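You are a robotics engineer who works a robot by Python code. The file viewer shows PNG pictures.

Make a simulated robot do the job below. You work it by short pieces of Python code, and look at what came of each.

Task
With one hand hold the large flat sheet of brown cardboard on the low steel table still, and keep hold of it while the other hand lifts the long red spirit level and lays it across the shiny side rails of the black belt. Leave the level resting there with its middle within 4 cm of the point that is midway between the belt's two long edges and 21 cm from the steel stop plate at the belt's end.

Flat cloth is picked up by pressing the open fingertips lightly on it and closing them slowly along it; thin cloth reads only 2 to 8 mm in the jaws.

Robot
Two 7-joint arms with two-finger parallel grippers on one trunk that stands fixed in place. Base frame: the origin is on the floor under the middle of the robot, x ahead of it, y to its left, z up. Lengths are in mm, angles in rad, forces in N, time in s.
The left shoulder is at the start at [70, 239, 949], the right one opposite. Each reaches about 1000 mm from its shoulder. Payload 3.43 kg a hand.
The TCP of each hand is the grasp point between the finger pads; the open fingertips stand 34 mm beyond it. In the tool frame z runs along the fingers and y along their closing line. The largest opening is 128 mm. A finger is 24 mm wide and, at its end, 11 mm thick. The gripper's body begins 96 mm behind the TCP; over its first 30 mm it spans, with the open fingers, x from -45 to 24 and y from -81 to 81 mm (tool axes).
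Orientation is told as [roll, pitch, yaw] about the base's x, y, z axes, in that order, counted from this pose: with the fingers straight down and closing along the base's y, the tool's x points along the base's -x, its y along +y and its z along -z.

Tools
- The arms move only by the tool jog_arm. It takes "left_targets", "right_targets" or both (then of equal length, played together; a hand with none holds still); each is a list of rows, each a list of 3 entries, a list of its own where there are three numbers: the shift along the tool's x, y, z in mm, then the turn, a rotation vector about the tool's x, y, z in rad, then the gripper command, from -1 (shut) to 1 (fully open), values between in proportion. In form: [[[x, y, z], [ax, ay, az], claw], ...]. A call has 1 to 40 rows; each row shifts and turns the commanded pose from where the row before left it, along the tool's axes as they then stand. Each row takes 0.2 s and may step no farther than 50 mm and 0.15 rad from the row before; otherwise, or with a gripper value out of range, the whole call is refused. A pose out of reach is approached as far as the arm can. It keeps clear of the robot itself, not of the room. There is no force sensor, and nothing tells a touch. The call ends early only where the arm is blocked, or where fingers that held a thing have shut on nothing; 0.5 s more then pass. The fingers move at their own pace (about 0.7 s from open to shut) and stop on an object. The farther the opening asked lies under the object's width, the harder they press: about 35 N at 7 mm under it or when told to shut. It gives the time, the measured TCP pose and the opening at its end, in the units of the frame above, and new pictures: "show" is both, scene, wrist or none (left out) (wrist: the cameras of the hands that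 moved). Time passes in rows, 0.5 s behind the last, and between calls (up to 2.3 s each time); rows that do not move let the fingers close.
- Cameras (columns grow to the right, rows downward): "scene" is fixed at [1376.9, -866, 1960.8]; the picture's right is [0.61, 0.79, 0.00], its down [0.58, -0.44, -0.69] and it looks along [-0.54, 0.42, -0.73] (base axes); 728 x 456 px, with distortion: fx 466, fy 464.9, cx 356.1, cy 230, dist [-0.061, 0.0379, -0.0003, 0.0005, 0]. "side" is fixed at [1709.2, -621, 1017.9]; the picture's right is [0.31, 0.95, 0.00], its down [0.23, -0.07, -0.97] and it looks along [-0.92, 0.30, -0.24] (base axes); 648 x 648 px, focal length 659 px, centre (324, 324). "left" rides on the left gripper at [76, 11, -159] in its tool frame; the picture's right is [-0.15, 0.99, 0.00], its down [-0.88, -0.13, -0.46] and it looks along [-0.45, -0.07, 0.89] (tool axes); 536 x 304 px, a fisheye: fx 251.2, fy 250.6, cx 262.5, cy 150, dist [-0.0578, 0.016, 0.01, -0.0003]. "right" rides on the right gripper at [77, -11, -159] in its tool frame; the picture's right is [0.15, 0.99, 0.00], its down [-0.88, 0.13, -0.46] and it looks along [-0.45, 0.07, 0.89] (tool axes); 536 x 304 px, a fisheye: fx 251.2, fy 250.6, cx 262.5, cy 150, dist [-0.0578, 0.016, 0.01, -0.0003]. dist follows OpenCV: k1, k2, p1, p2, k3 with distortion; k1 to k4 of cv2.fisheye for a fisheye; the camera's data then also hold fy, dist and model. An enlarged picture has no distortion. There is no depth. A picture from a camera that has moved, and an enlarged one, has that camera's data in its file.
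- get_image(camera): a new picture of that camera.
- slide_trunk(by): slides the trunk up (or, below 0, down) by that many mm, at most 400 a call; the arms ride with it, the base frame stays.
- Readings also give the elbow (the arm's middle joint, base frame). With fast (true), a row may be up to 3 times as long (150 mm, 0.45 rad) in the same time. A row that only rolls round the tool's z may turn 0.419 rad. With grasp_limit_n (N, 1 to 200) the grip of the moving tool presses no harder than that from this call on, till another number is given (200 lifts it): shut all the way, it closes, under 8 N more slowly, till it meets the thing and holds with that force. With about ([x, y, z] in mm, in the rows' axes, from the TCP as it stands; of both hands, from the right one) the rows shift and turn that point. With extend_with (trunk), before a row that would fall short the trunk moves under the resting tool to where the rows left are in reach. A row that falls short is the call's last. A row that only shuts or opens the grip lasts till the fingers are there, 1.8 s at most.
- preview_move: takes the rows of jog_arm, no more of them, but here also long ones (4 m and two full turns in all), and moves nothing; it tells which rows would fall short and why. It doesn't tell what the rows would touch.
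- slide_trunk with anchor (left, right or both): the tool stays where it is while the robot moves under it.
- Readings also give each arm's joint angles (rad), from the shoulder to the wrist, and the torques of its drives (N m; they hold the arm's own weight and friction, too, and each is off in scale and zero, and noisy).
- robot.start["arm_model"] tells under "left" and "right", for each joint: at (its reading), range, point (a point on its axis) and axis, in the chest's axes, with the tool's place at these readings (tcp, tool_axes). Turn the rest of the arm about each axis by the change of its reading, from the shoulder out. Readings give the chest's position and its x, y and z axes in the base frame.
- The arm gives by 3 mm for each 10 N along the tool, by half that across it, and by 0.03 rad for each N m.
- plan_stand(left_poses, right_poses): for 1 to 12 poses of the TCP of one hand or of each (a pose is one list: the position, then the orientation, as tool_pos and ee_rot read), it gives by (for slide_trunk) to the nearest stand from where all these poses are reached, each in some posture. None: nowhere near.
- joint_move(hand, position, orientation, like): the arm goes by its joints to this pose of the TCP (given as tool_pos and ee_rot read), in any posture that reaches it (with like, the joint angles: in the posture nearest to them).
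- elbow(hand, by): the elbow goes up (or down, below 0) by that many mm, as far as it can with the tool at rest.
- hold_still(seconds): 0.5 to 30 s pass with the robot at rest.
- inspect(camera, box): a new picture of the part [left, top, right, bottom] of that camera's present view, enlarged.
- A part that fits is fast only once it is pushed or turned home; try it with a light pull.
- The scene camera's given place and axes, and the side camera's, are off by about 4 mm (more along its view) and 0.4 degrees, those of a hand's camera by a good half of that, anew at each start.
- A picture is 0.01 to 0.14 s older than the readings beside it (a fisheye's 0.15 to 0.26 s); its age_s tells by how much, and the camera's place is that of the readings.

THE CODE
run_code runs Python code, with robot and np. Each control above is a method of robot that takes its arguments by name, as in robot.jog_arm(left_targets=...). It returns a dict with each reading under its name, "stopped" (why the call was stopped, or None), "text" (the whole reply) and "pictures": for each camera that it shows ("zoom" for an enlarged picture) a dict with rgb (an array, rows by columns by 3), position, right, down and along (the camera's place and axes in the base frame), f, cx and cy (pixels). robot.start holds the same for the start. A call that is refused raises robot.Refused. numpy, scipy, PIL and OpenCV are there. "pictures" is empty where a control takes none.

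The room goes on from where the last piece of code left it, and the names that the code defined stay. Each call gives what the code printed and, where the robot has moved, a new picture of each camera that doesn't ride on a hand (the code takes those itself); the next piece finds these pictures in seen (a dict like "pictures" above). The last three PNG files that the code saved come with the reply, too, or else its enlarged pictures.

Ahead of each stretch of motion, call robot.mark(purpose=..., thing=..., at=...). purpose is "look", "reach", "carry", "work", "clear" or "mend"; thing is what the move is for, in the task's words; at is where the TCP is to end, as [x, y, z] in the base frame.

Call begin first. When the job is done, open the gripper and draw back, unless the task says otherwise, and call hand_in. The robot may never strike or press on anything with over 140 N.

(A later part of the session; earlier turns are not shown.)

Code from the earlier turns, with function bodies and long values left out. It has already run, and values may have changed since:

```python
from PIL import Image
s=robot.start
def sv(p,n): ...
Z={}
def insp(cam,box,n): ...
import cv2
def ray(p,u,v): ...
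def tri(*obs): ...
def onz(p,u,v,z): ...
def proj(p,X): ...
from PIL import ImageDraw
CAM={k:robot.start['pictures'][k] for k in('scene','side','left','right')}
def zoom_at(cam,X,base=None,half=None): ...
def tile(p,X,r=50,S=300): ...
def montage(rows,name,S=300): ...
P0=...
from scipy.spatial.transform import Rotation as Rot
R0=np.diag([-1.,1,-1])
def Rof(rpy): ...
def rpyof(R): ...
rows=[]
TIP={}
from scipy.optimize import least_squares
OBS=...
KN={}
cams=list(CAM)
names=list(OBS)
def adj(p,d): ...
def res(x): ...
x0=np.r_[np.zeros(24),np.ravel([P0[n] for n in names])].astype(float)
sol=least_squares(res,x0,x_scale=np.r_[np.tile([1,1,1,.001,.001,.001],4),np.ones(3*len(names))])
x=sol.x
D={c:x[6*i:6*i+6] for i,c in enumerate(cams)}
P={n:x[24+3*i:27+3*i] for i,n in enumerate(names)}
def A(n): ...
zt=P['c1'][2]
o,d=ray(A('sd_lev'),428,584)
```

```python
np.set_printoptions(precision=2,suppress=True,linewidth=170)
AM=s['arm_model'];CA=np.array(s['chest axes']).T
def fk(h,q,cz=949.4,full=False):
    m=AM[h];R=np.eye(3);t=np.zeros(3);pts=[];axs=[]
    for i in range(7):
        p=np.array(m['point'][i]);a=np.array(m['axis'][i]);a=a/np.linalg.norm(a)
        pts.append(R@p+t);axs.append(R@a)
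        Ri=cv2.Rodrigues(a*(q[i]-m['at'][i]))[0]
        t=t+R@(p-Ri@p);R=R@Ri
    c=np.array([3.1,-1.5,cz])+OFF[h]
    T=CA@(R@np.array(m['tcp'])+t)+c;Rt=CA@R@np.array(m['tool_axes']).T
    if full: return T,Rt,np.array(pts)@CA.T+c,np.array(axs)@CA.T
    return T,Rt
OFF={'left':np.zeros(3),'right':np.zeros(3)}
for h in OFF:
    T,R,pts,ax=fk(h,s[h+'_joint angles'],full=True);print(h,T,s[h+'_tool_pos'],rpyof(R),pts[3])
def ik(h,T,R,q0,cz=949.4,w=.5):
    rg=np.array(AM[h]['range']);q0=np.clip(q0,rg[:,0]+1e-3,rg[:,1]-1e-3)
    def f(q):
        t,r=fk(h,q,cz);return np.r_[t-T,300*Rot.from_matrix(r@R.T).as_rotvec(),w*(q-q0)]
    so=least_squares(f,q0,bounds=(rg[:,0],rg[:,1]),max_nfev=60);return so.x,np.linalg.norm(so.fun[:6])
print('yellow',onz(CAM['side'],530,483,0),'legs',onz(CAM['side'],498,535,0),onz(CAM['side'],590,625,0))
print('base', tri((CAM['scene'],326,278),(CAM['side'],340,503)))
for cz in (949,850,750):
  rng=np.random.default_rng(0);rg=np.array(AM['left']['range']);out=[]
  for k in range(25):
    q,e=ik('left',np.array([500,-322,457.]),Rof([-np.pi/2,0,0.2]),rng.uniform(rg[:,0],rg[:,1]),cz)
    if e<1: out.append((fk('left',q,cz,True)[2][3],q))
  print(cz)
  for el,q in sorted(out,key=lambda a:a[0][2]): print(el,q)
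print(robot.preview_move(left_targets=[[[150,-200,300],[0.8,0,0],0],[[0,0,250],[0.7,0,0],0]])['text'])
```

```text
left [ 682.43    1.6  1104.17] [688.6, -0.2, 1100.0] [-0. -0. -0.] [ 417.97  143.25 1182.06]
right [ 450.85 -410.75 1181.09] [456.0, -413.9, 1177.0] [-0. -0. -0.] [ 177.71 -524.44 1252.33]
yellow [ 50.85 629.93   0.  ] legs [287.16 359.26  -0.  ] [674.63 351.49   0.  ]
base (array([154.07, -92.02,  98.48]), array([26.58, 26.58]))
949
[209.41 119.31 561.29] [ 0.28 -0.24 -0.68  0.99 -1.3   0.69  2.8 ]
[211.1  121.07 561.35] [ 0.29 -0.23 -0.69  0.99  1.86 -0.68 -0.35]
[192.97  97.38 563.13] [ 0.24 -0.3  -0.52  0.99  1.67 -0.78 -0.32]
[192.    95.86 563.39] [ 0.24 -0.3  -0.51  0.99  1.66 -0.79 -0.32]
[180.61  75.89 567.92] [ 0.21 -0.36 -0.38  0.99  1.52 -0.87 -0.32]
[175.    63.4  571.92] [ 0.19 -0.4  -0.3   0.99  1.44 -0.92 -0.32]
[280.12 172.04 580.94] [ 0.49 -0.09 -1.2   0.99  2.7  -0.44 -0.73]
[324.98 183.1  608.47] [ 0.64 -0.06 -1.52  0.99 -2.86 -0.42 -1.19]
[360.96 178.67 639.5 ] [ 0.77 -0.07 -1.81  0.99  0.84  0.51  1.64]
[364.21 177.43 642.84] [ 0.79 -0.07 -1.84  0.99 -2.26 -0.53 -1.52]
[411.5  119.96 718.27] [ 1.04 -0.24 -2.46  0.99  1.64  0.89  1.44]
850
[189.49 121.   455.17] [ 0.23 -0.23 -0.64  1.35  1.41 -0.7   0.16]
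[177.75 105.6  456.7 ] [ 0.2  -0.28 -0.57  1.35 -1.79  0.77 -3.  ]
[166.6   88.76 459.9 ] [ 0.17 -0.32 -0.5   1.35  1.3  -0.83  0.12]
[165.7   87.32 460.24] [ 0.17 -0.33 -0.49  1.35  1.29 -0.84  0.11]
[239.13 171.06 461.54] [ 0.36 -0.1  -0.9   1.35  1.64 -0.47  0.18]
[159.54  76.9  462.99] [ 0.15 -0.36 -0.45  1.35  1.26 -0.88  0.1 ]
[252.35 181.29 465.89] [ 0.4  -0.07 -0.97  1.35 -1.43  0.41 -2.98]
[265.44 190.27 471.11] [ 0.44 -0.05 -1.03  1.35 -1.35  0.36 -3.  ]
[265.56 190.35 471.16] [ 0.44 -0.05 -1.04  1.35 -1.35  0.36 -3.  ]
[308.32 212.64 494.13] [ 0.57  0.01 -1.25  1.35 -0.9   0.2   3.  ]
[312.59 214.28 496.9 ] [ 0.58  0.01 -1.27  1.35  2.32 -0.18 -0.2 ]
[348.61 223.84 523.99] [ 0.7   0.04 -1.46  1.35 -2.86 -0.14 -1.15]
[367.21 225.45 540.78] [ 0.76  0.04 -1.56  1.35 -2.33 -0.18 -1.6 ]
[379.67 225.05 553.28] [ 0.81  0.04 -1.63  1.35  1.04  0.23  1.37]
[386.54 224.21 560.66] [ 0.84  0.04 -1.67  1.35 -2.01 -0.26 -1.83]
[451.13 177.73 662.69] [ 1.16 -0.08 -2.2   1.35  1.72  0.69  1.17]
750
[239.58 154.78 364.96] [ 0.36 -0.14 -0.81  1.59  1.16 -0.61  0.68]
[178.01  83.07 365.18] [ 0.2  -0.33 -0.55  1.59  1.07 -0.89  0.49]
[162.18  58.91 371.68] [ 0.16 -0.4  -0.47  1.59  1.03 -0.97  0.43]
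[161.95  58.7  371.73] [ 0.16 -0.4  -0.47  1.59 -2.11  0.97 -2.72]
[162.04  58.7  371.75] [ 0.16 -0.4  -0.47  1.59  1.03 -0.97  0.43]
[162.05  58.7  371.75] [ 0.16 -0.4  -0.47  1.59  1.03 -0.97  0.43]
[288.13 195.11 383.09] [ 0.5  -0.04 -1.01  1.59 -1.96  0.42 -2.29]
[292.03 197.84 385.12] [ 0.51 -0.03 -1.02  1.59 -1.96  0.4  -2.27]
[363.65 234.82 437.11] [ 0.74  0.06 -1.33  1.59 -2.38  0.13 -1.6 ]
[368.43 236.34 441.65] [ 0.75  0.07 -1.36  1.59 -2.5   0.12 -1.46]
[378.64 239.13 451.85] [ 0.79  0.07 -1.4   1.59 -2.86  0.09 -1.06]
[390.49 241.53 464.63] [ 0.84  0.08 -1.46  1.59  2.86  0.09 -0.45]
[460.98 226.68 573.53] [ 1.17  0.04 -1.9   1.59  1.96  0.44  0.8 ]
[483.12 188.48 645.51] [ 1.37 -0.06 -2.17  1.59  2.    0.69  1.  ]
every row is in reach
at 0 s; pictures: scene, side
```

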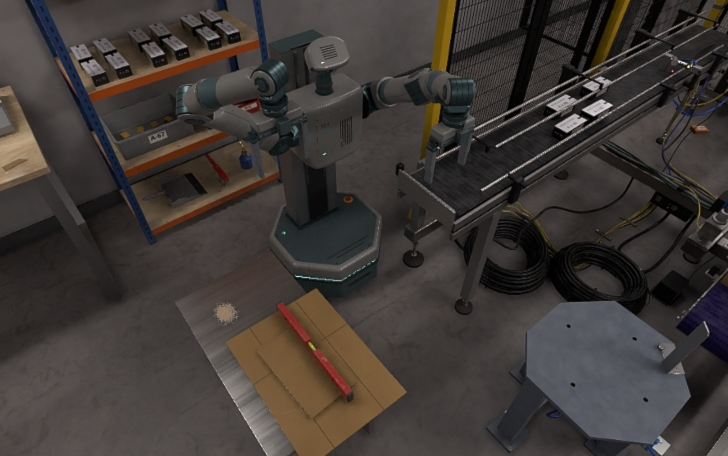

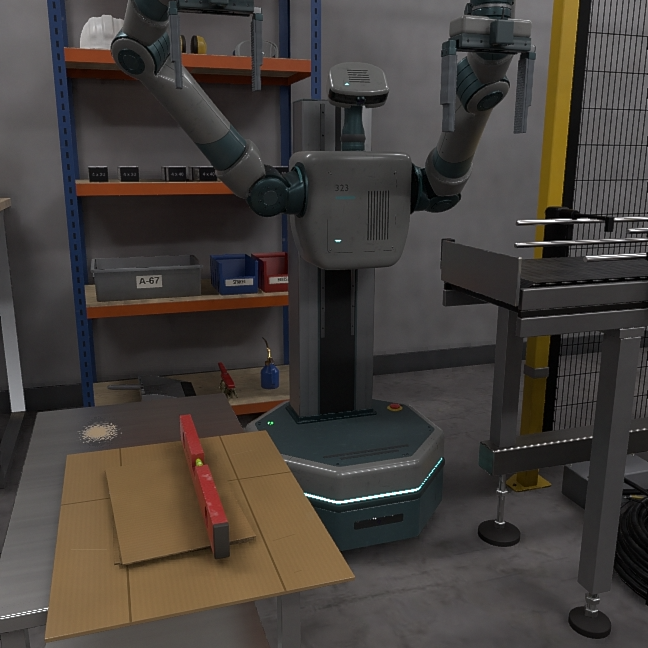

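```python
SC=adj(CAM['scene'],D['scene']);SD=adj(CAM['side'],D['side'])
print('far foot',tri((SC,413,259),(SD,498,533)),'near foot',tri((SC,464,307),(SD,590,622)))
print('stringer end',tri((SC,407,231),(SD,486,458)))
print('estop',tri((SC,348,198),(SD,394,407)),'lamp',tri((SC,283,233),(SD,271,423)))
print('corner block',tri((A('sc_belt2'),95,144),(A('sd_belt'),80,224)))
print('frame far low corner',tri((A('sc_belt2'),85,274),(A('sd_belt'),65,411)))
print('chest led',tri((SC,324,154),(SD,338,241)))
from scipy.optimize import minimize
slope=np.arctan2(P['ru'][2]-P['rn'][2],P['rn'][0]-P['ru'][0]);print('slope',np.degrees(slope))
def Ry(a):return Rot.from_rotvec([0,a,0]).as_matrix()
def Rx(a):return Rot.from_rotvec([a,0,0]).as_matrix()
def Rz(a):return Rot.from_rotvec([0,0,a]).as_matrix()
rg=np.array(AM['right']['range'])
rng=np.random.default_rng(1)
for cz in(950,1010):
 for g in(20,30,40):
  for flip in(0,1):
    R=Ry(slope)@Ry(-np.radians(g))@Rz(np.pi*flip)@R0;best=[]
    for k in range(6):
        def f(q):
            t,r=fk('right',q,cz);return np.r_[t[0]-552,.05*(t[1]-330),t[2]-905,1000*Rot.from_matrix(r@R.T).as_rotvec()]
        q0=rng.uniform(rg[:,0],rg[:,1]);q0[:4]=[1.9,-.3,-1.5,1.2]
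        so=least_squares(f,q0,bounds=(rg[:,0],rg[:,1]),max_nfev=60);best.append((so.cost,so.x))
    c,q=min(best,key=lambda a:a[0]);print(cz,g,flip,fk('right',q,cz)[0],q)
```

```text
far foot (array([293.63, 355.78,  11.53]), array([0.55, 0.55])) near foot (array([680.28, 347.5 ,  14.12]), array([0.74, 0.74]))
stringer end (array([257.65, 322.72, 226.87]), array([1.1, 1.1]))
estop (array([-89.43, 203.67, 264.28]), array([2.27, 2.27])) lamp (array([ -83.48, -200.86,  261.96]), array([0.81, 0.81]))
corner block (array([386.6 , 103.5 , 850.21]), array([0.82, 0.82]))
frame far low corner (array([400.25,  91.4 , 702.98]), array([0.03, 0.03]))
chest led (array([130.86, -68.75, 822.75]), array([0.67, 0.67]))
slope 11.800100196358674
950 20 0 [551.96 279.76 904.98] [ 1.97 -0.4  -1.57  0.95  1.82 -1.63  1.36]
950 20 1 [551.98 279.76 904.99] [ 1.97 -0.4  -1.58  0.95  1.82 -1.62 -1.78]
950 30 0 [551.98 290.2  904.99] [ 1.98 -0.4  -1.57  1.07 -1.48  1.58 -1.67]
950 30 1 [551.98 290.21 904.99] [ 1.98 -0.4  -1.57  1.07 -1.48  1.58  1.48]
950 40 0 [551.99 295.66 905.  ] [ 1.98 -0.4  -1.57  1.2   1.49 -1.57  1.6 ]
950 40 1 [551.99 295.68 905.  ] [ 1.98 -0.4  -1.57  1.2   1.49 -1.57 -1.54]
1010 20 0 [551.98 285.52 904.99] [ 1.85 -0.4  -1.57  1.01 -1.43  1.59 -1.73]
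1010 20 1 [551.97 285.6  904.99] [ 1.85 -0.4  -1.57  1.01  1.7  -1.59 -1.73]
1010 30 0 [551.99 293.59 905.  ] [ 1.85 -0.4  -1.57  1.14  1.54 -1.57  1.54]
1010 30 1 [551.99 293.61 905.  ] [ 1.85 -0.4  -1.57  1.14  1.54 -1.57 -1.6 ]
1010 40 0 [552.   296.45 905.  ] [ 1.84 -0.4  -1.57  1.26  1.35 -1.59  1.66]
1010 40 1 [552.03 293.19 905.02] [ 1.96 -0.4  -1.71  1.27 -1.63  1.45  1.68]
at 0 s; pictures: none, as the robot has not moved
```

```python
BOX=[((372,80,700),(715,3000,852)),((424,248,700),(440,3000,893)),((350,370,700),(560,420,935)),((265,320,0),(715,385,705)),((125,-810,0),(897,-370,454)),((421,-729,453),(961,-330,460))]
def dbox(X):
    return min(np.linalg.norm(np.maximum(0,np.maximum(np.array(a)-X,X-np.array(b)))) for a,b in BOX)
def clear(h,q,cz):
    T,R,p,ax=fk(h,q,cz,True)
    return [round(min(dbox(a+(b-a)*t) for t in np.linspace(0,1,15))) for a,b in((p[1],p[3]),(p[3],p[5]),(p[5],T+34*R[:,2]))]
RL=np.array([[1,0,0],[0,0,1],[0,-1,0.]]).T
print('RL rpy',rpyof(RL))
czf=980
qpre,e=ik('left',np.array([490,-245,457.]),RL,np.array([0.5,-0.03,-1.15,1.0,-0.44,0.6,-0.73]),czf);print(qpre,e,fk('left',qpre,czf,True)[2][3],clear('left',qpre,czf))
qp,e=ik('left',np.array([490,-326,457.]),RL,qpre,czf);print(qp,e,fk('left',qp,czf,True)[2][3],clear('left',qp,czf))
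q0=np.array(s['left_joint angles'])
for cz in(1230,1270):
    print(cz)
    a=fk('left',q0,cz)[0];b=fk('left',qpre,cz)[0]
    for t in np.linspace(0,1,11):
        q=q0+(qpre-q0)*t;T=fk('left',q,cz)[0]
        print(round(t,1),T,clear('left',q,cz),round(np.linalg.norm(np.cross(T-a,(b-a)/np.linalg.norm(b-a)))))
for cz in range(1270,960,-50): print(cz,clear('left',qpre,cz))
def row(T0,Ra,T1,Rb,c): return [list(map(float,Ra.T@(np.array(T1,float)-T0))),list(map(float,Rot.from_matrix(Ra.T@Rb).as_rotvec())),float(c)]
def rows_of(T0,Ra,wps):
    out=[];T0=np.array(T0,float)
    for T,R,c in wps: out.append(row(T0,Ra,T,R,c));T0=np.array(T,float);Ra=R
    return out
for g in(25,32):
  for y in(275,285,295):
    Rg=Ry(-np.radians(g))@R0;Rp=Ry(slope)@Rg
    w=[([651,-499,620-30],Rg,0),([651,-499,510-30],Rg,0),([620,-450,980-30],Rg,0),([552,y,980-30],Rp,0),([552,y,905-30],Rp,0)]
    print(g,y,robot.preview_move(right_targets=rows_of(s['right_tool_pos'],Rof(s['right_ee_rot']),w))['text'])
```

```text
RL rpy [1.57 0.   3.14]
[ 0.55  0.03 -1.26  0.92 -0.47  0.74 -0.65] 0.0003457590736296653 [301.75 220.41 619.31] [96, 100, 51]
[ 0.58 -0.19 -1.24  0.63 -0.47  0.79 -0.72] 0.0015484217786010553 [304.5  126.73 638.75] [91, 91, 0]
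1230
0.0 [ 682.43    1.6  1384.77] [426, 574, 505] 0
0.1 [ 706.27  -35.96 1286.15] [415, 519, 419] 50
0.2 [ 711.48  -74.54 1191.89] [396, 460, 349] 82
0.3 [ 701.68 -112.4  1105.6 ] [367, 397, 306] 97
0.4 [ 681.11 -147.88 1029.1 ] [327, 331, 289] 100
0.5 [ 653.9  -179.46  962.51] [264, 259, 249] 94
0.6 [ 623.42 -205.87  904.41] [197, 172, 176] 83
0.7 [ 591.81 -226.11  852.42] [134, 96, 113] 69
0.8 [ 559.74 -239.54  803.75] [83, 31, 95] 52
0.9 [ 526.45 -245.83  755.85] [61, 0, 93] 29
1.0 [ 490. -245.  707.] [72, 0, 89] 0
1270
0.0 [ 682.43    1.6  1424.77] [456, 611, 544] 0
0.1 [ 706.27  -35.96 1326.15] [448, 556, 457] 50
0.2 [ 711.48  -74.54 1231.89] [430, 496, 385] 82
0.3 [ 701.68 -112.4  1145.6 ] [402, 434, 336] 97
0.4 [ 681.11 -147.88 1069.1 ] [366, 369, 314] 100
0.5 [ 653.9  -179.46 1002.51] [302, 298, 280] 94
0.6 [ 623.42 -205.87  944.41] [235, 209, 211] 83
0.7 [ 591.81 -226.11  892.42] [172, 132, 138] 69
0.8 [ 559.74 -239.54  843.75] [118, 66, 97] 52
0.9 [ 526.45 -245.83  795.85] [96, 13, 93] 29
1.0 [ 490. -245.  747.] [91, 0, 89] 0
1270 [91, 0, 89]
1220 [71, 0, 89]
1170 [70, 0, 104]
1120 [70, 3, 136]
1070 [70, 39, 101]
1020 [81, 77, 63]
970 [96, 100, 51]
25 275 right hand would fall short: row 4, 5 (row 4: the arm would meet the other arm; short by 228.0 mm and 0.07 rad; another posture of the arm reaches the last pose; with extend_with the robot looks for a place from which the rows are in reach)
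25 285 right hand would fall short: row 4, 5 (row 4: the arm would meet the other arm; short by 239.0 mm and 0.07 rad; another posture of the arm reaches the last pose; with extend_with the robot looks for a place from which the rows are in reach)
25 295 right hand would fall short: row 4, 5 (row 4: the arm would meet the other arm; short by 249.0 mm and 0.07 rad; the last pose is in reach with the trunk moved by 150.0 mm; with extend_with the robot looks for a place from which the rows are in reach)
32 275 right hand would fall short: row 4, 5 (row 4: the arm would meet the other arm; short by 225.0 mm and 0.052 rad; another posture of the arm reaches the last pose; with extend_with the robot looks for a place from which the rows are in reach)
32 285 right hand would fall short: row 4, 5 (row 4: the arm would meet the other arm; short by 236.0 mm and 0.07 rad; another posture of the arm reaches the last pose; with extend_with the robot looks for a place from which the rows are in reach)
32 295 right hand would fall short: row 4, 5 (row 4: the arm would meet the other arm; short by 245.0 mm and 0.07 rad; the last pose is in reach with the trunk moved by 50.0 mm; with extend_with the robot looks for a place from which the rows are in reach)
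at 0 s; pictures: scene, side
```

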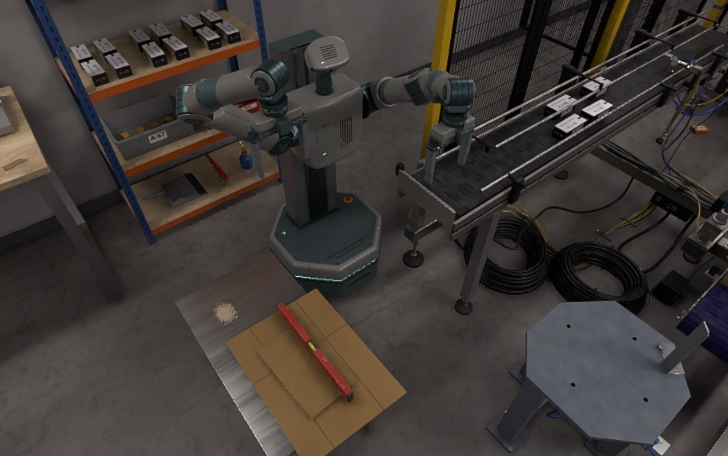

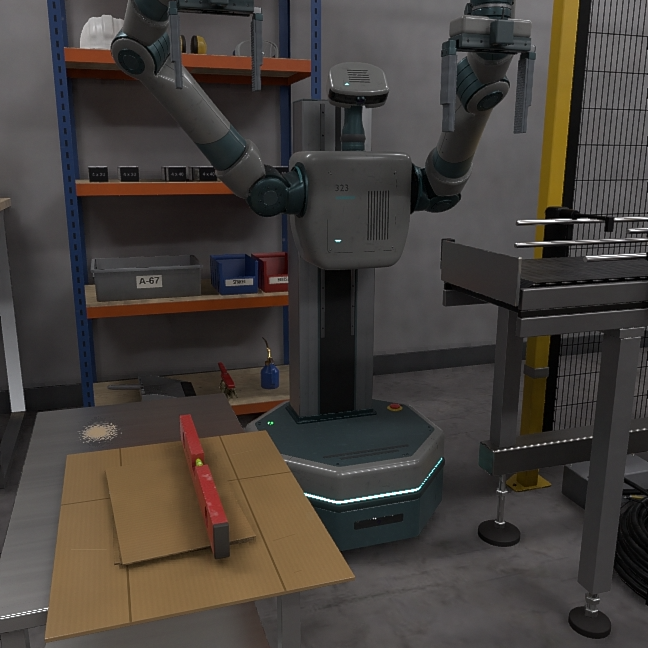

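```python
def chestd(h,q,cz):
    T,R,p,ax=fk(h,q,cz,True);a=np.array([-80,-115,cz-165]);b=np.array([97,115,cz+75])
    return round(min(np.linalg.norm(np.maximum(0,np.maximum(a-X,X-b)))-35 for X in [p[1]+(p[3]-p[1])*t for t in np.linspace(0,1,15)]))
PL={}
for czf in(950,1000):
 for yaw in(0.35,0.55):
  for q3 in(-0.7,-0.9,-1.1):
    R=Rz(yaw)@RL;tip=np.array([470,-357,457.]);Tp=tip-34*R[:,2];Tq=Tp-65*R[:,2]
    rg=np.array(AM['left']['range'])
    def solve(T):
        def f(q):
            t,r=fk('left',q,czf);return np.r_[t-T,300*Rot.from_matrix(r@R.T).as_rotvec(),100*(q[2]-q3)]
        return least_squares(f,[0.4,-0.1,q3,1.0,-0.9,0.6,-0.5],bounds=(rg[:,0],rg[:,1])).x
    qa=solve(Tq);qb=solve(Tp);PL[czf,yaw,q3]=(qa,Tq,R)
    down=np.min([clear('left',qa,cz) for cz in range(czf,1300,25)],0)
    sw={cz:np.min([clear('left',q0+(qa-q0)*t,cz) for t in np.linspace(0.4,1,19)],0) for cz in(1270,1340)}
    print(czf,yaw,q3,qa,'chest',chestd('left',qa,czf),chestd('left',qb,czf),'down',down,'swing',sw,'pinch',clear('left',qb,czf))
```

```text
950 0.35 -0.7 [ 0.03 -0.1  -0.7   1.37 -1.43  0.52 -0.23] chest 63 39 down [211 103  34] swing {1270: array([ 94,  37, 124]), 1340: array([152,  84, 124])} pinch [216, 231, 0]
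950 0.35 -0.9 [ 0.13 -0.01 -0.9   1.37 -1.16  0.35 -0.34] chest 79 54 down [163  92  34] swing {1270: array([ 89,  21, 124]), 1340: array([147,  68, 124])} pinch [189, 193, 0]
950 0.35 -1.1 [ 0.24  0.07 -1.1   1.37 -0.63  0.22 -0.71] chest 89 67 down [114  78  34] swing {1270: array([ 88,   8, 124]), 1340: array([145,  58, 124])} pinch [156, 156, 0]
950 0.55 -0.7 [-0.11 -0.16 -0.7   1.42 -1.39  0.33 -0.4 ] chest 53 31 down [243 164  28] swing {1270: array([ 97,  58, 169]), 1340: array([155, 109, 169])} pinch [239, 223, 0]
950 0.55 -0.9 [ 0.   -0.06 -0.9   1.42 -0.88  0.16 -0.73] chest 70 46 down [213 154  28] swing {1270: array([ 92,  39, 165]), 1340: array([149,  90, 166])} pinch [213, 223, 0]
950 0.55 -1.1 [ 0.12  0.02 -1.1   1.42  0.64  0.13 -2.08] chest 82 57 down [163 140  28] swing {1270: array([ 88,  25, 160]), 1340: array([146,  78, 160])} pinch [184, 186, 0]
1000 0.35 -0.7 [ 0.06 -0.12 -0.7   1.17 -1.16  0.56 -0.53] chest 60 36 down [207 103  34] swing {1270: array([ 95,  26, 124]), 1340: array([153,  66, 124])} pinch [217, 208, 0]
1000 0.35 -0.9 [ 0.14 -0.04 -0.9   1.17 -0.83  0.44 -0.7 ] chest 73 47 down [168  93  34] swing {1270: array([ 91,   6, 124]), 1340: array([149,  50, 124])} pinch [194, 195, 0]
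1000 0.35 -1.1 [ 0.24  0.02 -1.1   1.17 -0.38  0.36 -0.99] chest 83 58 down [129  81  34] swing {1270: array([ 89,   1, 124]), 1340: array([147,  41, 124])} pinch [172, 177, 0]
1000 0.55 -0.7 [-0.06 -0.17 -0.7   1.23 -0.97  0.39 -0.82] chest 51 29 down [242 163  28] swing {1270: array([ 98,  43, 166]), 1340: array([156,  92, 166])} pinch [241, 223, 0]
1000 0.55 -0.9 [ 0.03 -0.08 -0.9   1.23 -0.43  0.29 -1.18] chest 65 40 down [212 154  28] swing {1270: array([ 93,  29, 162]), 1340: array([151,  73, 162])} pinch [218, 223, 0]
1000 0.55 -1.1 [ 0.13 -0.02 -1.1   1.23  0.29  0.27 -1.74] chest 75 49 down [171 142  28] swing {1270: array([ 90,  12, 157]), 1340: array([148,  62, 157])} pinch [193, 201, 0]
at 0 s; pictures: none, as the robot has not moved
```

```python
czf=1000;rg=np.array(AM['left']['range'])
for tx in(400,425):
 for yaw in(0.4,):
  for q3 in(-0.6,-0.75,-0.9,-1.1):
    R=Rz(yaw)@RL;Tp=np.array([470,-357,457.])-34*R[:,2];Tq=np.array([tx,-298,457.])-34*R[:,2]
    qa=solve(Tq);qb=solve(Tp);PL[tx,yaw,q3]=(qa,Tq,R)
    down=np.min([clear('left',qa,cz) for cz in range(czf,1300,25)],0)
    sw={cz:np.min([clear('left',q0+(qa-q0)*t,cz) for t in np.linspace(0.4,1,19)],0) for cz in(1310,1349)}
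    a=fk('left',q0)[0];b=fk('left',qa)[0];Ts=np.array([fk('left',q0+(qa-q0)*t)[0] for t in np.linspace(0,1,21)])
    dev=np.linalg.norm(np.cross(Ts-a,(b-a)/np.linalg.norm(b-a)),axis=1).max()
    print(tx,yaw,q3,qa,qb,'\n   chest',chestd('left',qa,czf),chestd('left',qb,czf),'down',down,'swing',sw,'pinch',clear('left',qb,czf),'dev',round(dev),round(Ts[:,2].min()-b[2]))
Rg=Ry(-np.radians(30))@R0;Rp=Ry(slope)@Rg
for y in(280,290,296):
    print(y,robot.plan_stand(left_poses=[[*map(float,Tp),*map(float,rpyof(R))]],right_poses=[[651,-499,510,*map(float,rpyof(Rg))],[556,y,905,*map(float,rpyof(Rp))],[556,y,945,*map(float,rpyof(Rp))]])['text'])
```

```text
400 0.4 -0.6 [-0.11 -0.17 -0.6   1.28 -1.33  0.58 -0.53] [ 0.1  -0.3  -0.6   0.96 -1.17  0.57 -0.68] 
   chest 51 28 down [253 149  38] swing {1310: array([132,  72, 147]), 1349: array([164,  97, 147])} pinch [234, 223, 0] dev 125 0
400 0.4 -0.75 [-0.05 -0.1  -0.75  1.28 -1.12  0.47 -0.61] [ 0.15 -0.24 -0.75  0.96 -0.94  0.49 -0.77] 
   chest 64 37 down [230 146  38] swing {1310: array([126,  55, 145]), 1349: array([160,  81, 145])} pinch [217, 214, 0] dev 131 0
400 0.4 -0.9 [ 0.02 -0.03 -0.9   1.28 -0.84  0.37 -0.78] [ 0.2  -0.19 -0.9   0.96 -0.66  0.42 -0.91] 
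   chest 74 46 down [206 141  38] swing {1310: array([124,  43, 141]), 1349: array([156,  69, 141])} pinch [199, 204, 0] dev 133 0
400 0.4 -1.1 [ 0.12  0.03 -1.1   1.28 -0.26  0.29 -1.19] [ 0.28 -0.14 -1.1   0.96 -0.2   0.37 -1.19] 
   chest 84 56 down [159 132  38] swing {1310: array([121,  30, 136]), 1349: array([154,  57, 136])} pinch [177, 182, 0] dev 128 0
425 0.4 -0.6 [-0.06 -0.18 -0.6   1.23 -1.3   0.58 -0.53] [ 0.1  -0.3  -0.6   0.96 -1.17  0.57 -0.68] 
   chest 51 28 down [240 134  32] swing {1310: array([131,  67, 140]), 1349: array([164,  92, 140])} pinch [234, 223, 0] dev 117 0
425 0.4 -0.75 [ 0.   -0.1  -0.75  1.23 -1.09  0.47 -0.61] [ 0.15 -0.24 -0.75  0.96 -0.94  0.49 -0.77] 
   chest 63 37 down [218 129  32] swing {1310: array([127,  52, 139]), 1349: array([159,  77, 139])} pinch [217, 214, 0] dev 122 0
425 0.4 -0.9 [ 0.07 -0.04 -0.9   1.23 -0.8   0.38 -0.77] [ 0.2  -0.19 -0.9   0.96 -0.66  0.42 -0.91] 
   chest 72 46 down [190 122  32] swing {1310: array([124,  38, 137]), 1349: array([156,  65, 137])} pinch [199, 204, 0] dev 124 0
425 0.4 -1.1 [ 0.17  0.02 -1.1   1.23 -0.26  0.3  -1.16] [ 0.28 -0.14 -1.1   0.96 -0.2   0.37 -1.19] 
   chest 83 56 down [147 112  32] swing {1310: array([121,  28, 134]), 1349: array([154,  56, 134])} pinch [177, 182, 0] dev 121 0
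280 by: None
290 by: None
296 by: None
at 0 s; pictures: scene, side
```

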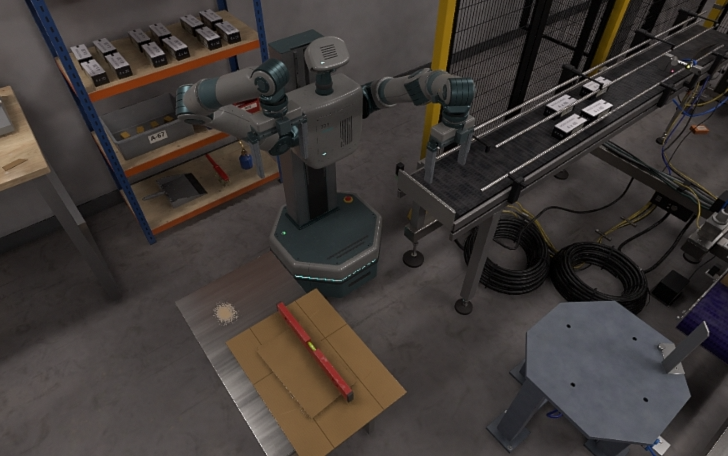

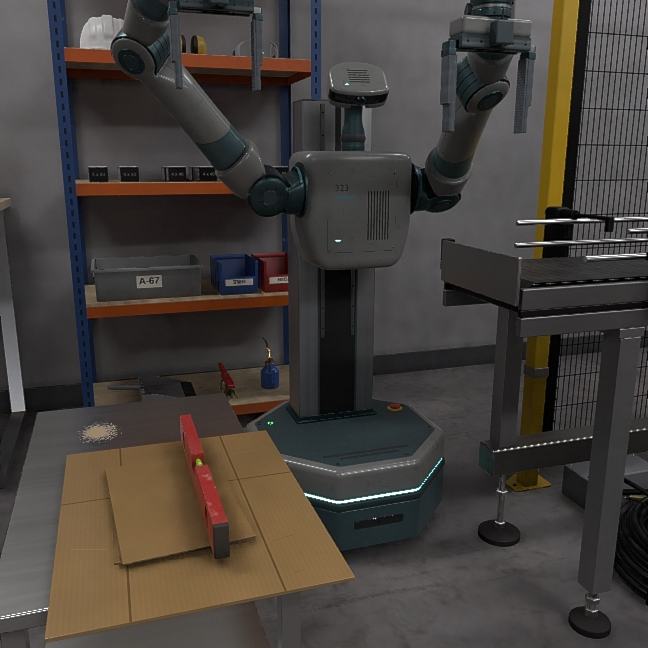

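```python
def pose(T,R): return [*map(float,T),*map(float,rpyof(R))]
import time
t0=time.time()
for yaw in(0,0.2,0.4,0.6):
    R=Rz(yaw)@RL;Tp=np.array([470,-357,457.])-34*R[:,2]
    print('L',yaw,robot.plan_stand(left_poses=[pose(Tp,R)])['text'])
print('grasp',robot.plan_stand(right_poses=[pose([651,-499,510],Rg)])['text'])
for y in(200,240,260,270,280,290):
    print(y,robot.plan_stand(right_poses=[pose([556,y,905],Rp)])['text'],time.time()-t0)
```

```text
L 0 by: -200.0
L 0.2 by: -100.0
L 0.4 by: -100.0
L 0.6 by: -100.0
grasp by: 0.0
200 by: 100.0 0.2455296516418457
240 by: 100.0 0.28481507301330566
260 by: 100.0 0.3244614601135254
270 by: 100.0 0.3636469841003418
280 by: 100.0 0.40573859214782715
290 by: 100.0 0.4506855010986328
at 0 s; pictures: scene, side
```

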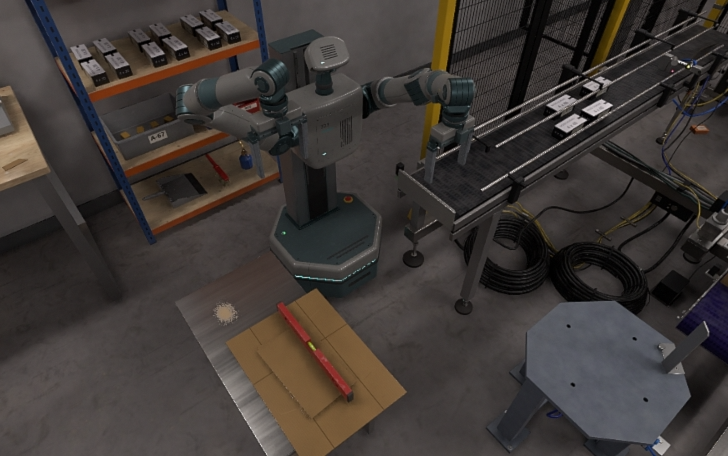

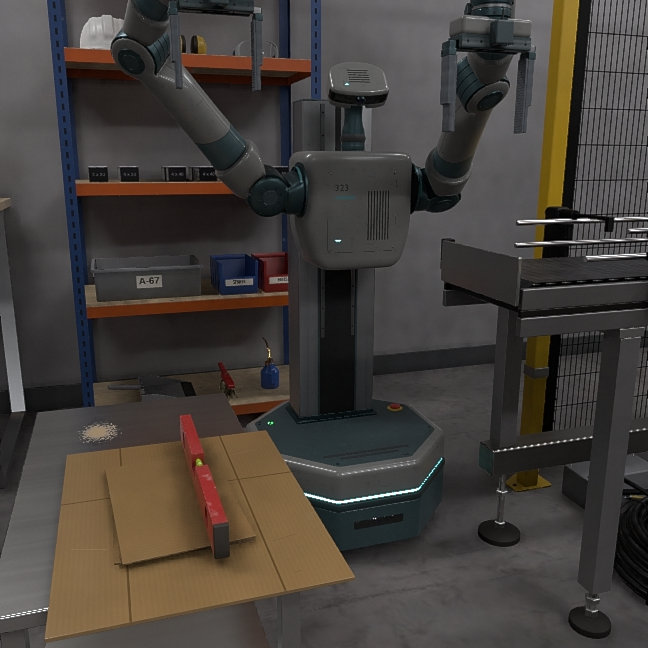

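```python
for tx in(450,490,540,590):
  for yaw in(0,0.3,0.6,0.9):
    R=Rz(yaw)@RL;o=[]
    for cz in(850,875,900,925,950,975,1000):
        Tp=np.array([tx,-357,457.+949.4-cz])-34*R[:,2]
        o.append(robot.plan_stand(left_poses=[pose(Tp,R)]).get('by'))
    print(tx,yaw,o)
for cz in(900,950,1000):
    R=Rz(0.4)@RL;Tp=np.array([480,-357,457.+949.4-cz])-34*R[:,2]
    qa=ik('left',Tp,R,np.array([0.2,-0.19,-0.9,0.96,-0.66,0.42,-0.91]))[0]
    w=[(*fk('left',q0+(qa-q0)*t),0) for t in np.linspace(0.2,1,5)]
    print(cz,robot.preview_move(left_targets=rows_of(s['left_tool_pos'],Rof(s['left_ee_rot']),w))['text'])
```

```text
450 0 [-100.0, -100.0, -100.0, -200.0, -200.0, -200.0, -200.0]
450 0.3 [0.0, 0.0, -100.0, -100.0, -100.0, -100.0, -200.0]
450 0.6 [0.0, 0.0, -100.0, -100.0, -100.0, -100.0, -200.0]
450 0.9 [0.0, -100.0, -100.0, -100.0, -100.0, -200.0, -200.0]
490 0 [-100.0, -100.0, -200.0, -200.0, -200.0, -200.0, -300.0]
490 0.3 [0.0, -100.0, -100.0, -100.0, -100.0, -200.0, -200.0]
490 0.6 [0.0, -100.0, -100.0, -100.0, -100.0, -200.0, -200.0]
490 0.9 [0.0, -100.0, -100.0, -100.0, -100.0, -200.0, -200.0]
540 0 [-200.0, -200.0, -300.0, -300.0, -300.0, -300.0, -400.0]
540 0.3 [-100.0, -100.0, -100.0, -200.0, -200.0, -200.0, -200.0]
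540 0.6 [-100.0, -100.0, -100.0, -100.0, -200.0, -200.0, -200.0]
540 0.9 [-100.0, -100.0, -100.0, -200.0, -200.0, -200.0, -200.0]
590 0 [-400.0, -400.0, -400.0, -400.0, -400.0, -400.0, -400.0]
590 0.3 [-200.0, -200.0, -200.0, -200.0, -300.0, -300.0, -300.0]
590 0.6 [-100.0, -100.0, -200.0, -200.0, -200.0, -200.0, -300.0]
590 0.9 [-100.0, -100.0, -200.0, -200.0, -200.0, -200.0, -300.0]
900 every row is in reach
950 every row is in reach
1000 every row is in reach
at 0 s; pictures: scene, side
```

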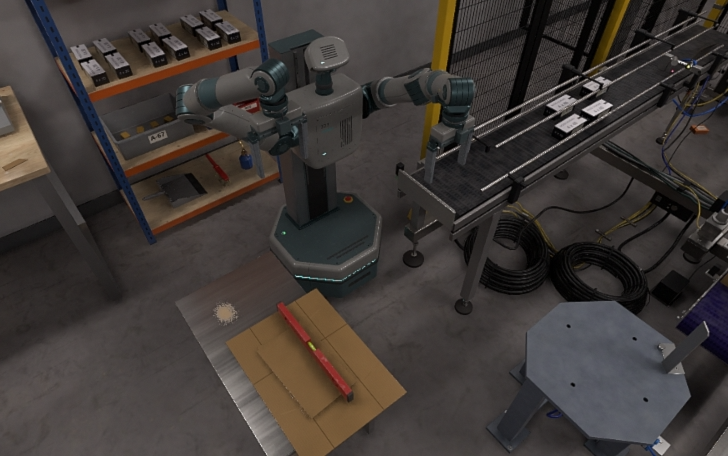

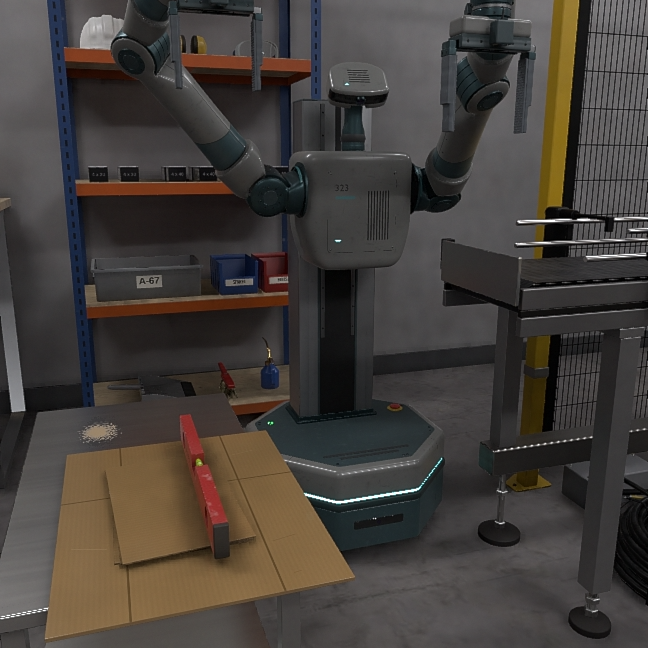

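```python
czf=980;rg=np.array(AM['left']['range'])
for tx in(350,375,400):
 for yaw in(0.4,):
  for q3 in(-0.55,-0.65,-0.75):
    R=Rz(yaw)@RL;Tp=np.array([465,-357,457.])-34*R[:,2];Tq=np.array([tx,-305,457.])-34*R[:,2]
    qa=solve(Tq);qb=solve(Tp);PL[tx,yaw,q3]=(qa,Tq,R)
    down=np.min([clear('left',qa,cz) for cz in range(czf,1300,25)],0)
    sw={cz:np.min([clear('left',q0+(qa-q0)*t,cz) for t in np.linspace(0.4,1,19)],0) for cz in(1310,1349)}
    a=fk('left',q0)[0];b=fk('left',qa)[0];Ts=np.array([fk('left',q0+(qa-q0)*t)[0] for t in np.linspace(0,1,21)])
    dev=np.linalg.norm(np.cross(Ts-a,(b-a)/np.linalg.norm(b-a)),axis=1).max()
    print(tx,yaw,q3,qa,qb,'\n   chest',min(chestd('left',q0+(qa-q0)*t,czf) for t in np.linspace(0,1,21)),chestd('left',qb,czf),'down',down,'swing',sw,'pinch',clear('left',qb,czf),'dev',round(dev),round(Ts[:,2].min()-b[2]))
rg=np.array(AM['right']['range'])
for g in(30,35):
  for z in(905,930,960):
    R=Ry(slope)@Ry(-np.radians(g))@R0
    def f(q):
        t,r=fk('right',q,980);return np.r_[t[0]-552,.05*(t[1]-330),t[2]-z,1000*Rot.from_matrix(r@R.T).as_rotvec()]
    q=least_squares(f,[1.9,-.39,-1.57,1.1,-1.48,1.58,-1.67],bounds=(rg[:,0],rg[:,1])).x;print(g,z,fk('right',q,980)[0],q)
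insp('side',[220,40,560,380],'sd_chest')
```

```text
350 0.4 -0.55 [-0.27 -0.22 -0.55  1.42 -1.53  0.63 -0.45] [ 0.04 -0.32 -0.55  1.07 -1.37  0.58 -0.53] 
   chest 43 26 down [282 187  65] swing {1310: array([134,  93, 173]), 1349: array([168, 122, 173])} pinch [242, 230, 0] dev 141 0
350 0.4 -0.65 [-0.22 -0.16 -0.65  1.42 -1.43  0.54 -0.47] [ 0.08 -0.27 -0.65  1.07 -1.24  0.51 -0.56] 
   chest 52 33 down [269 187  65] swing {1310: array([131,  80, 170]), 1349: array([163, 109, 170])} pinch [230, 230, 0] dev 148 0
350 0.4 -0.75 [-0.18 -0.1  -0.75  1.42 -1.3   0.44 -0.51] [ 0.11 -0.23 -0.75  1.07 -1.09  0.45 -0.62] 
   chest 60 39 down [256 187  65] swing {1310: array([127,  70, 166]), 1349: array([160,  98, 166])} pinch [218, 230, 0] dev 154 0
375 0.4 -0.55 [-0.21 -0.22 -0.55  1.38 -1.52  0.62 -0.43] [ 0.04 -0.32 -0.55  1.07 -1.37  0.58 -0.53] 
   chest 43 26 down [272 170  52] swing {1310: array([135,  91, 165]), 1349: array([167, 119, 165])} pinch [242, 230, 0] dev 132 0
375 0.4 -0.65 [-0.17 -0.16 -0.65  1.38 -1.41  0.53 -0.45] [ 0.08 -0.27 -0.65  1.07 -1.24  0.51 -0.56] 
   chest 52 33 down [259 170  52] swing {1310: array([130,  78, 162]), 1349: array([164, 106, 162])} pinch [230, 230, 0] dev 138 0
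375 0.4 -0.75 [-0.12 -0.1  -0.75  1.38 -1.28  0.44 -0.49] [ 0.11 -0.23 -0.75  1.07 -1.09  0.45 -0.62] 
   chest 60 39 down [244 169  52] swing {1310: array([127,  66, 159]), 1349: array([160,  95, 159])} pinch [218, 230, 0] dev 144 0
400 0.4 -0.55 [-0.15 -0.22 -0.55  1.34 -1.5   0.62 -0.42] [ 0.04 -0.32 -0.55  1.07 -1.37  0.58 -0.53] 
   chest 43 26 down [261 156  33] swing {1310: array([134,  88, 155]), 1349: array([167, 115, 155])} pinch [242, 230, 0] dev 123 0
400 0.4 -0.65 [-0.11 -0.16 -0.65  1.34 -1.38  0.53 -0.44] [ 0.08 -0.27 -0.65  1.07 -1.24  0.51 -0.56] 
   chest 52 33 down [247 154  33] swing {1310: array([131,  76, 154]), 1349: array([163, 104, 154])} pinch [230, 230, 0] dev 129 0
400 0.4 -0.75 [-0.06 -0.11 -0.75  1.34 -1.25  0.44 -0.48] [ 0.11 -0.23 -0.75  1.07 -1.09  0.45 -0.62] 
   chest 60 39 down [233 151  33] swing {1310: array([127,  65, 153]), 1349: array([160,  93, 153])} pinch [218, 230, 0] dev 134 0
30 905 [551.99 292.17 904.99] [ 1.92 -0.4  -1.57  1.11 -1.54  1.57 -1.63]
30 930 [551.98 290.57 929.99] [ 1.97 -0.4  -1.57  1.08 -1.49  1.58 -1.66]
30 960 [551.98 287.96 959.99] [ 2.03 -0.4  -1.57  1.04 -1.43  1.59 -1.7 ]
35 905 [551.99 294.81 905.  ] [ 1.92 -0.4  -1.57  1.17 -1.63  1.57 -1.57]
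35 930 [551.99 293.79 930.  ] [ 1.97 -0.4  -1.57  1.14 -1.57  1.57 -1.6 ]
35 960 [551.99 291.96 959.99] [ 2.04 -0.4  -1.57  1.1  -1.51  1.58 -1.64]
sd_chest (648, 648, 3) {'position': array([1709.2, -621. , 1017.9]), 'right': array([0.31, 0.95, 0.  ]), 'down': array([ 0.23, -0.07, -0.97]), 'along': array([-0.92,  0.3 , -0.24]), 'f': 1256.1, 'cx': 198.2, 'cy': 541.3, 'age_s': 0.042}
at 0 s; pictures: sd_chest.png
```

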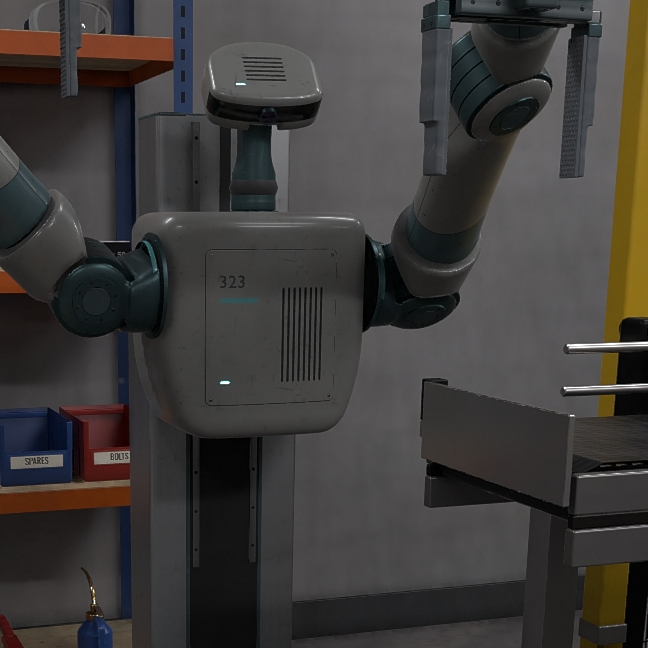

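```python
czf=980;q3=-0.57;rg=np.array(AM['left']['range']);R=RLp=Rz(0.4)@RL
Tq=np.array([385,-305,457.])-34*R[:,2];qa=solve(Tq);print(qa,Tq)
robot.mark(purpose='reach',thing='large flat sheet of brown cardboard',at=[float(v) for v in Tq])
r=robot.slide_trunk(by=400);print(r['text'])
cz=r['chest position'][2]
q1=np.array(r['left_joint angles'])
m=np.min([clear('left',q1+(qa-q1)*t,cz) for t in np.linspace(0,1,31)],0);print(m)
if m.min()>100:
    r=robot.joint_move(hand='left',position=[float(v) for v in Tq+[0,0,cz-czf]],orientation=[float(v) for v in rpyof(RLp)],like=[float(v) for v in qa]);print(r['text'])
```

```text
[-0.18 -0.21 -0.57  1.37 -1.49  0.6  -0.43] [ 371.76 -273.68  457.  ]
time: 5.3
left_tool_pos: [687.8, -0.6, 1500.2]
left_ee_rot: [0.001, 0.002, 0.003]
left_gripper_width: 127.9
left_joint angles: [2.173, -0.15, -1.768, 0.389, -1.066, 2.011, -2.548]
left_joint torques: [28.41, 5.99, 2.3, -4.67, -0.2, 0.49, -0.01]
left_elbow: [420.7, 141.4, 1581.4]
right_tool_pos: [456.0, -412.6, 1576.0]
right_ee_rot: [0.004, 0.003, -0.002]
right_gripper_width: 128.3
right_joint angles: [2.869, 0.785, -2.3, 1.419, -0.808, 2.011, -2.663]
right_joint torques: [12.35, -12.38, 5.92, -3.91, 0.38, 0.12, 0.12]
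right_elbow: [176.5, -525.4, 1650.2]
trunk travel left (down, up): [-829.0, 111.0]
chest position: [5.1, -2.7, 1348.5]
chest axes: [[1.0, 0.0, -0.0038], [0.0, 1.0, 0.0018], [0.0038, -0.0018, 1.0]]
[166 114 160]
Traceback (most recent call last):
  File "code16", line 10, in <module>
    r=robot.joint_move(hand='left',position=[float(v) for v in Tq+[0,0,cz-czf]],orientation=[float(v) for v in rpyof(RLp)],like=[float(v) for v in qa]);print(r['text'])
Refused: it found no way there; nothing moved
at 5 s; pictures: scene, side
```

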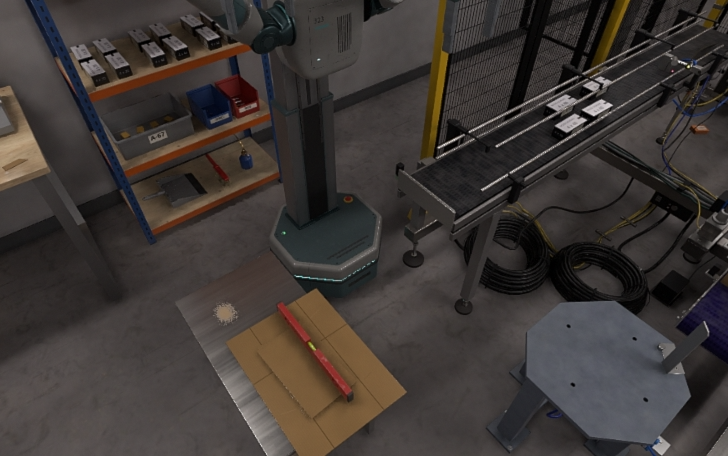

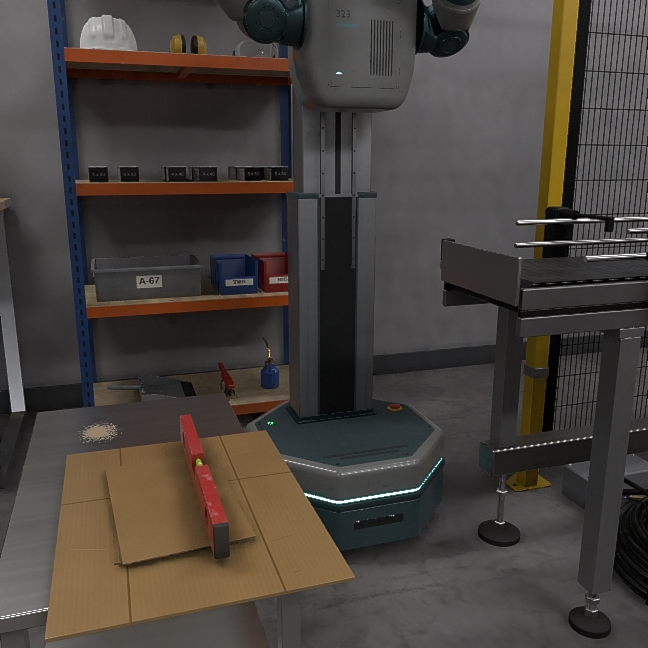

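```python
S=r
print('column',tri((SC,305,224),(SD,316,417)),tri((SC,336,207),(SD,371,412)))
print('elbow',fk('left',qa,cz,True)[2][[3,5]])
for dz in(0,60):
 for tx in(350,385):
  for q3 in(-0.75,-0.9,-1.05):
    R=RLp;Tq=np.array([tx,-305,457.+dz])-34*R[:,2]
    qa=solve(Tq);PL[dz,tx,q3]=(qa,Tq,R)
    down=np.min([clear('left',qa,c_) for c_ in range(czf,1350,25)],0)
    sw=np.min([clear('left',q1+(qa-q1)*t,cz) for t in np.linspace(0.4,1,19)],0)
    a=fk('left',q1)[0];b=fk('left',qa)[0];Ts=np.array([fk('left',q1+(qa-q1)*t)[0] for t in np.linspace(0,1,21)])
    dev=np.linalg.norm(np.cross(Ts-a,(b-a)/np.linalg.norm(b-a)),axis=1).max()
    print(dz,tx,q3,qa,fk('left',qa,cz,True)[2][3],'chest',min(chestd('left',q1+(qa-q1)*t,czf) for t in np.linspace(0,1,21)),'down',down,'swing',sw,'dev',round(dev))
    w=[(*fk('left',q1+(qa-q1)*t,cz),0) for t in np.linspace(0.1,1,10)]
    print('   ',robot.preview_move(left_targets=rows_of(S['left_tool_pos'],Rof(S['left_ee_rot']),w))['text'])
```

```text
column (array([-61.71, -75.32, 271.31]), array([8.91, 8.91])) (array([-73.38, 116.09, 262.97]), array([0.29, 0.29]))
elbow [[ 23.01 134.7  934.8 ]
 [279.75 -56.35 825.52]]
0 350 -0.75 [-0.18 -0.1  -0.75  1.42 -1.3   0.44 -0.51] [ 19.26 174.26 927.18] chest 60 down [256 187  65] swing [159  98 165] dev 153
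    every row is in reach
0 350 -0.9 [-0.09 -0.03 -0.9   1.42 -1.04  0.32 -0.65] [ 49.27 202.45 921.28] chest 72 down [233 184  65] swing [156  84 159] dev 157
    every row is in reach
0 350 -1.05 [-0.01  0.03 -1.05  1.42 -0.58  0.22 -0.99] [ 82.47 225.02 919.63] chest 78 down [206 179  65] swing [154  74 151] dev 151
    every row is in reach
0 385 -0.75 [-0.1  -0.1  -0.75  1.37 -1.27  0.44 -0.49] [ 51.93 173.03 924.74] chest 60 down [239 162  44] swing [159  94 156] dev 139
    every row is in reach
0 385 -0.9 [-0.02 -0.03 -0.9   1.37 -1.    0.32 -0.64] [ 80.87 199.89 921.17] chest 72 down [216 157  44] swing [156  80 152] dev 143
    every row is in reach
0 385 -1.05 [ 0.06  0.02 -1.05  1.37 -0.55  0.23 -0.97] [112.64 221.47 921.73] chest 78 down [181 149  44] swing [154  71 147] dev 138
    every row is in reach
60 350 -0.75 [-0.22 -0.1  -0.75  1.63 -1.71  0.44 -0.09] [  1.29 174.15 929.73] chest 60 down [264 186  91] swing [159 121 180] dev 171
    every row is in reach
60 350 -0.9 [-0.12 -0.01 -0.9   1.63 -1.64  0.27 -0.04] [ 37.53 208.45 921.52] chest 74 down [237 184  91] swing [155 107 173] dev 186
    every row is in reach
60 350 -1.05 [-0.02  0.06 -1.05  1.63 -1.53  0.12 -0.03] [ 77.24 235.47 919.28] chest 78 down [206 178  91] swing [154  97 166] dev 201
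    every row is in reach
60 385 -0.75 [-0.13 -0.1  -0.75  1.58 -1.68  0.43 -0.05] [ 36.39 175.04 925.36] chest 61 down [247 162  72] swing [159 117 166] dev 156
    every row is in reach
60 385 -0.9 [-0.04 -0.01 -0.9   1.58 -1.59  0.27 -0.02] [ 71.62 207.89 920.36] chest 74 down [219 157  72] swing [156 104 163] dev 170
    every row is in reach
60 385 -1.05 [ 0.06  0.05 -1.05  1.58 -1.42  0.12 -0.07] [109.85 233.87 921.12] chest 78 down [177 148  72] swing [154  95 158] dev 181
    every row is in reach
at 5 s; pictures: scene, side
```

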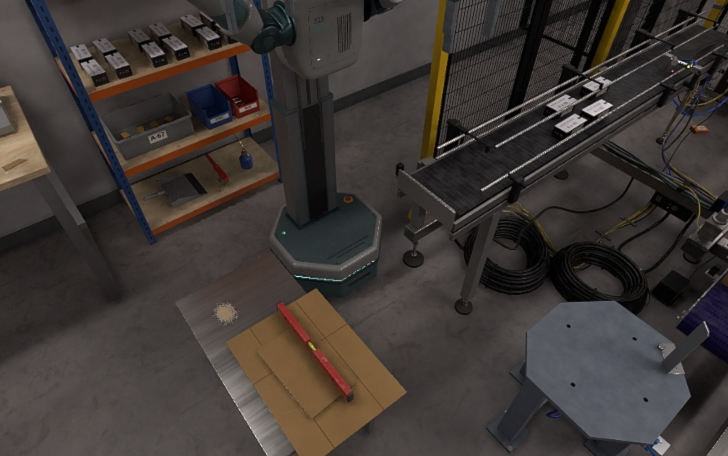

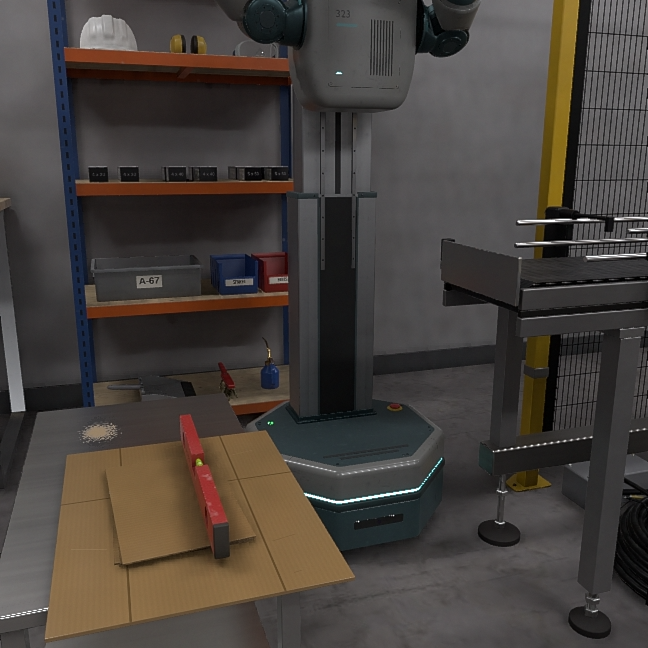

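```python
q3=-0.85;R=RLp;Tq=np.array([400,-300,457.+50])-34*R[:,2];qa=solve(Tq)
m=np.min([clear('left',q1+(qa-q1)*t,cz) for t in np.linspace(0,1,31)],0);print(qa,m,np.min([clear('left',qa,c_) for c_ in range(czf,1350,25)],0))
robot.mark(purpose='reach',thing='large flat sheet of brown cardboard',at=[float(v) for v in Tq])
r=robot.joint_move(hand='left',position=[float(v) for v in Tq+[0,0,cz-czf]],orientation=[float(v) for v in rpyof(RLp)],like=[float(v) for v in qa]);print(r['text']);S=r
```

```text
[-0.04 -0.03 -0.85  1.53 -1.51  0.32 -0.12] [156 100 152] [219 144  60]
time: 12.8
left_tool_pos: [386.5, -269.0, 874.9]
left_ee_rot: [1.567, -0.002, -2.744]
left_gripper_width: 127.9
left_joint angles: [-0.023, -0.01, -0.881, 1.545, -1.489, 0.291, -0.112]
left_joint torques: [8.66, -6.34, -0.46, 13.29, 0.0, 0.49, -0.01]
left_elbow: [82.9, 204.4, 920.2]
right_tool_pos: [455.8, -412.4, 1576.3]
right_ee_rot: [0.004, 0.003, -0.002]
right_gripper_width: 128.3
right_joint angles: [2.862, 0.782, -2.3, 1.412, -0.81, 2.009, -2.667]
right_joint torques: [11.93, -12.07, 5.94, -4.39, 0.4, 0.19, 0.06]
right_elbow: [180.3, -519.4, 1651.3]
trunk travel left (down, up): [-829.0, 111.0]
chest position: [2.0, -2.0, 1348.4]
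chest axes: [[1.0, 0.0, -0.0021], [0.0, 1.0, 0.0018], [0.0021, -0.0018, 1.0]]
at 13 s; pictures: scene, side
```

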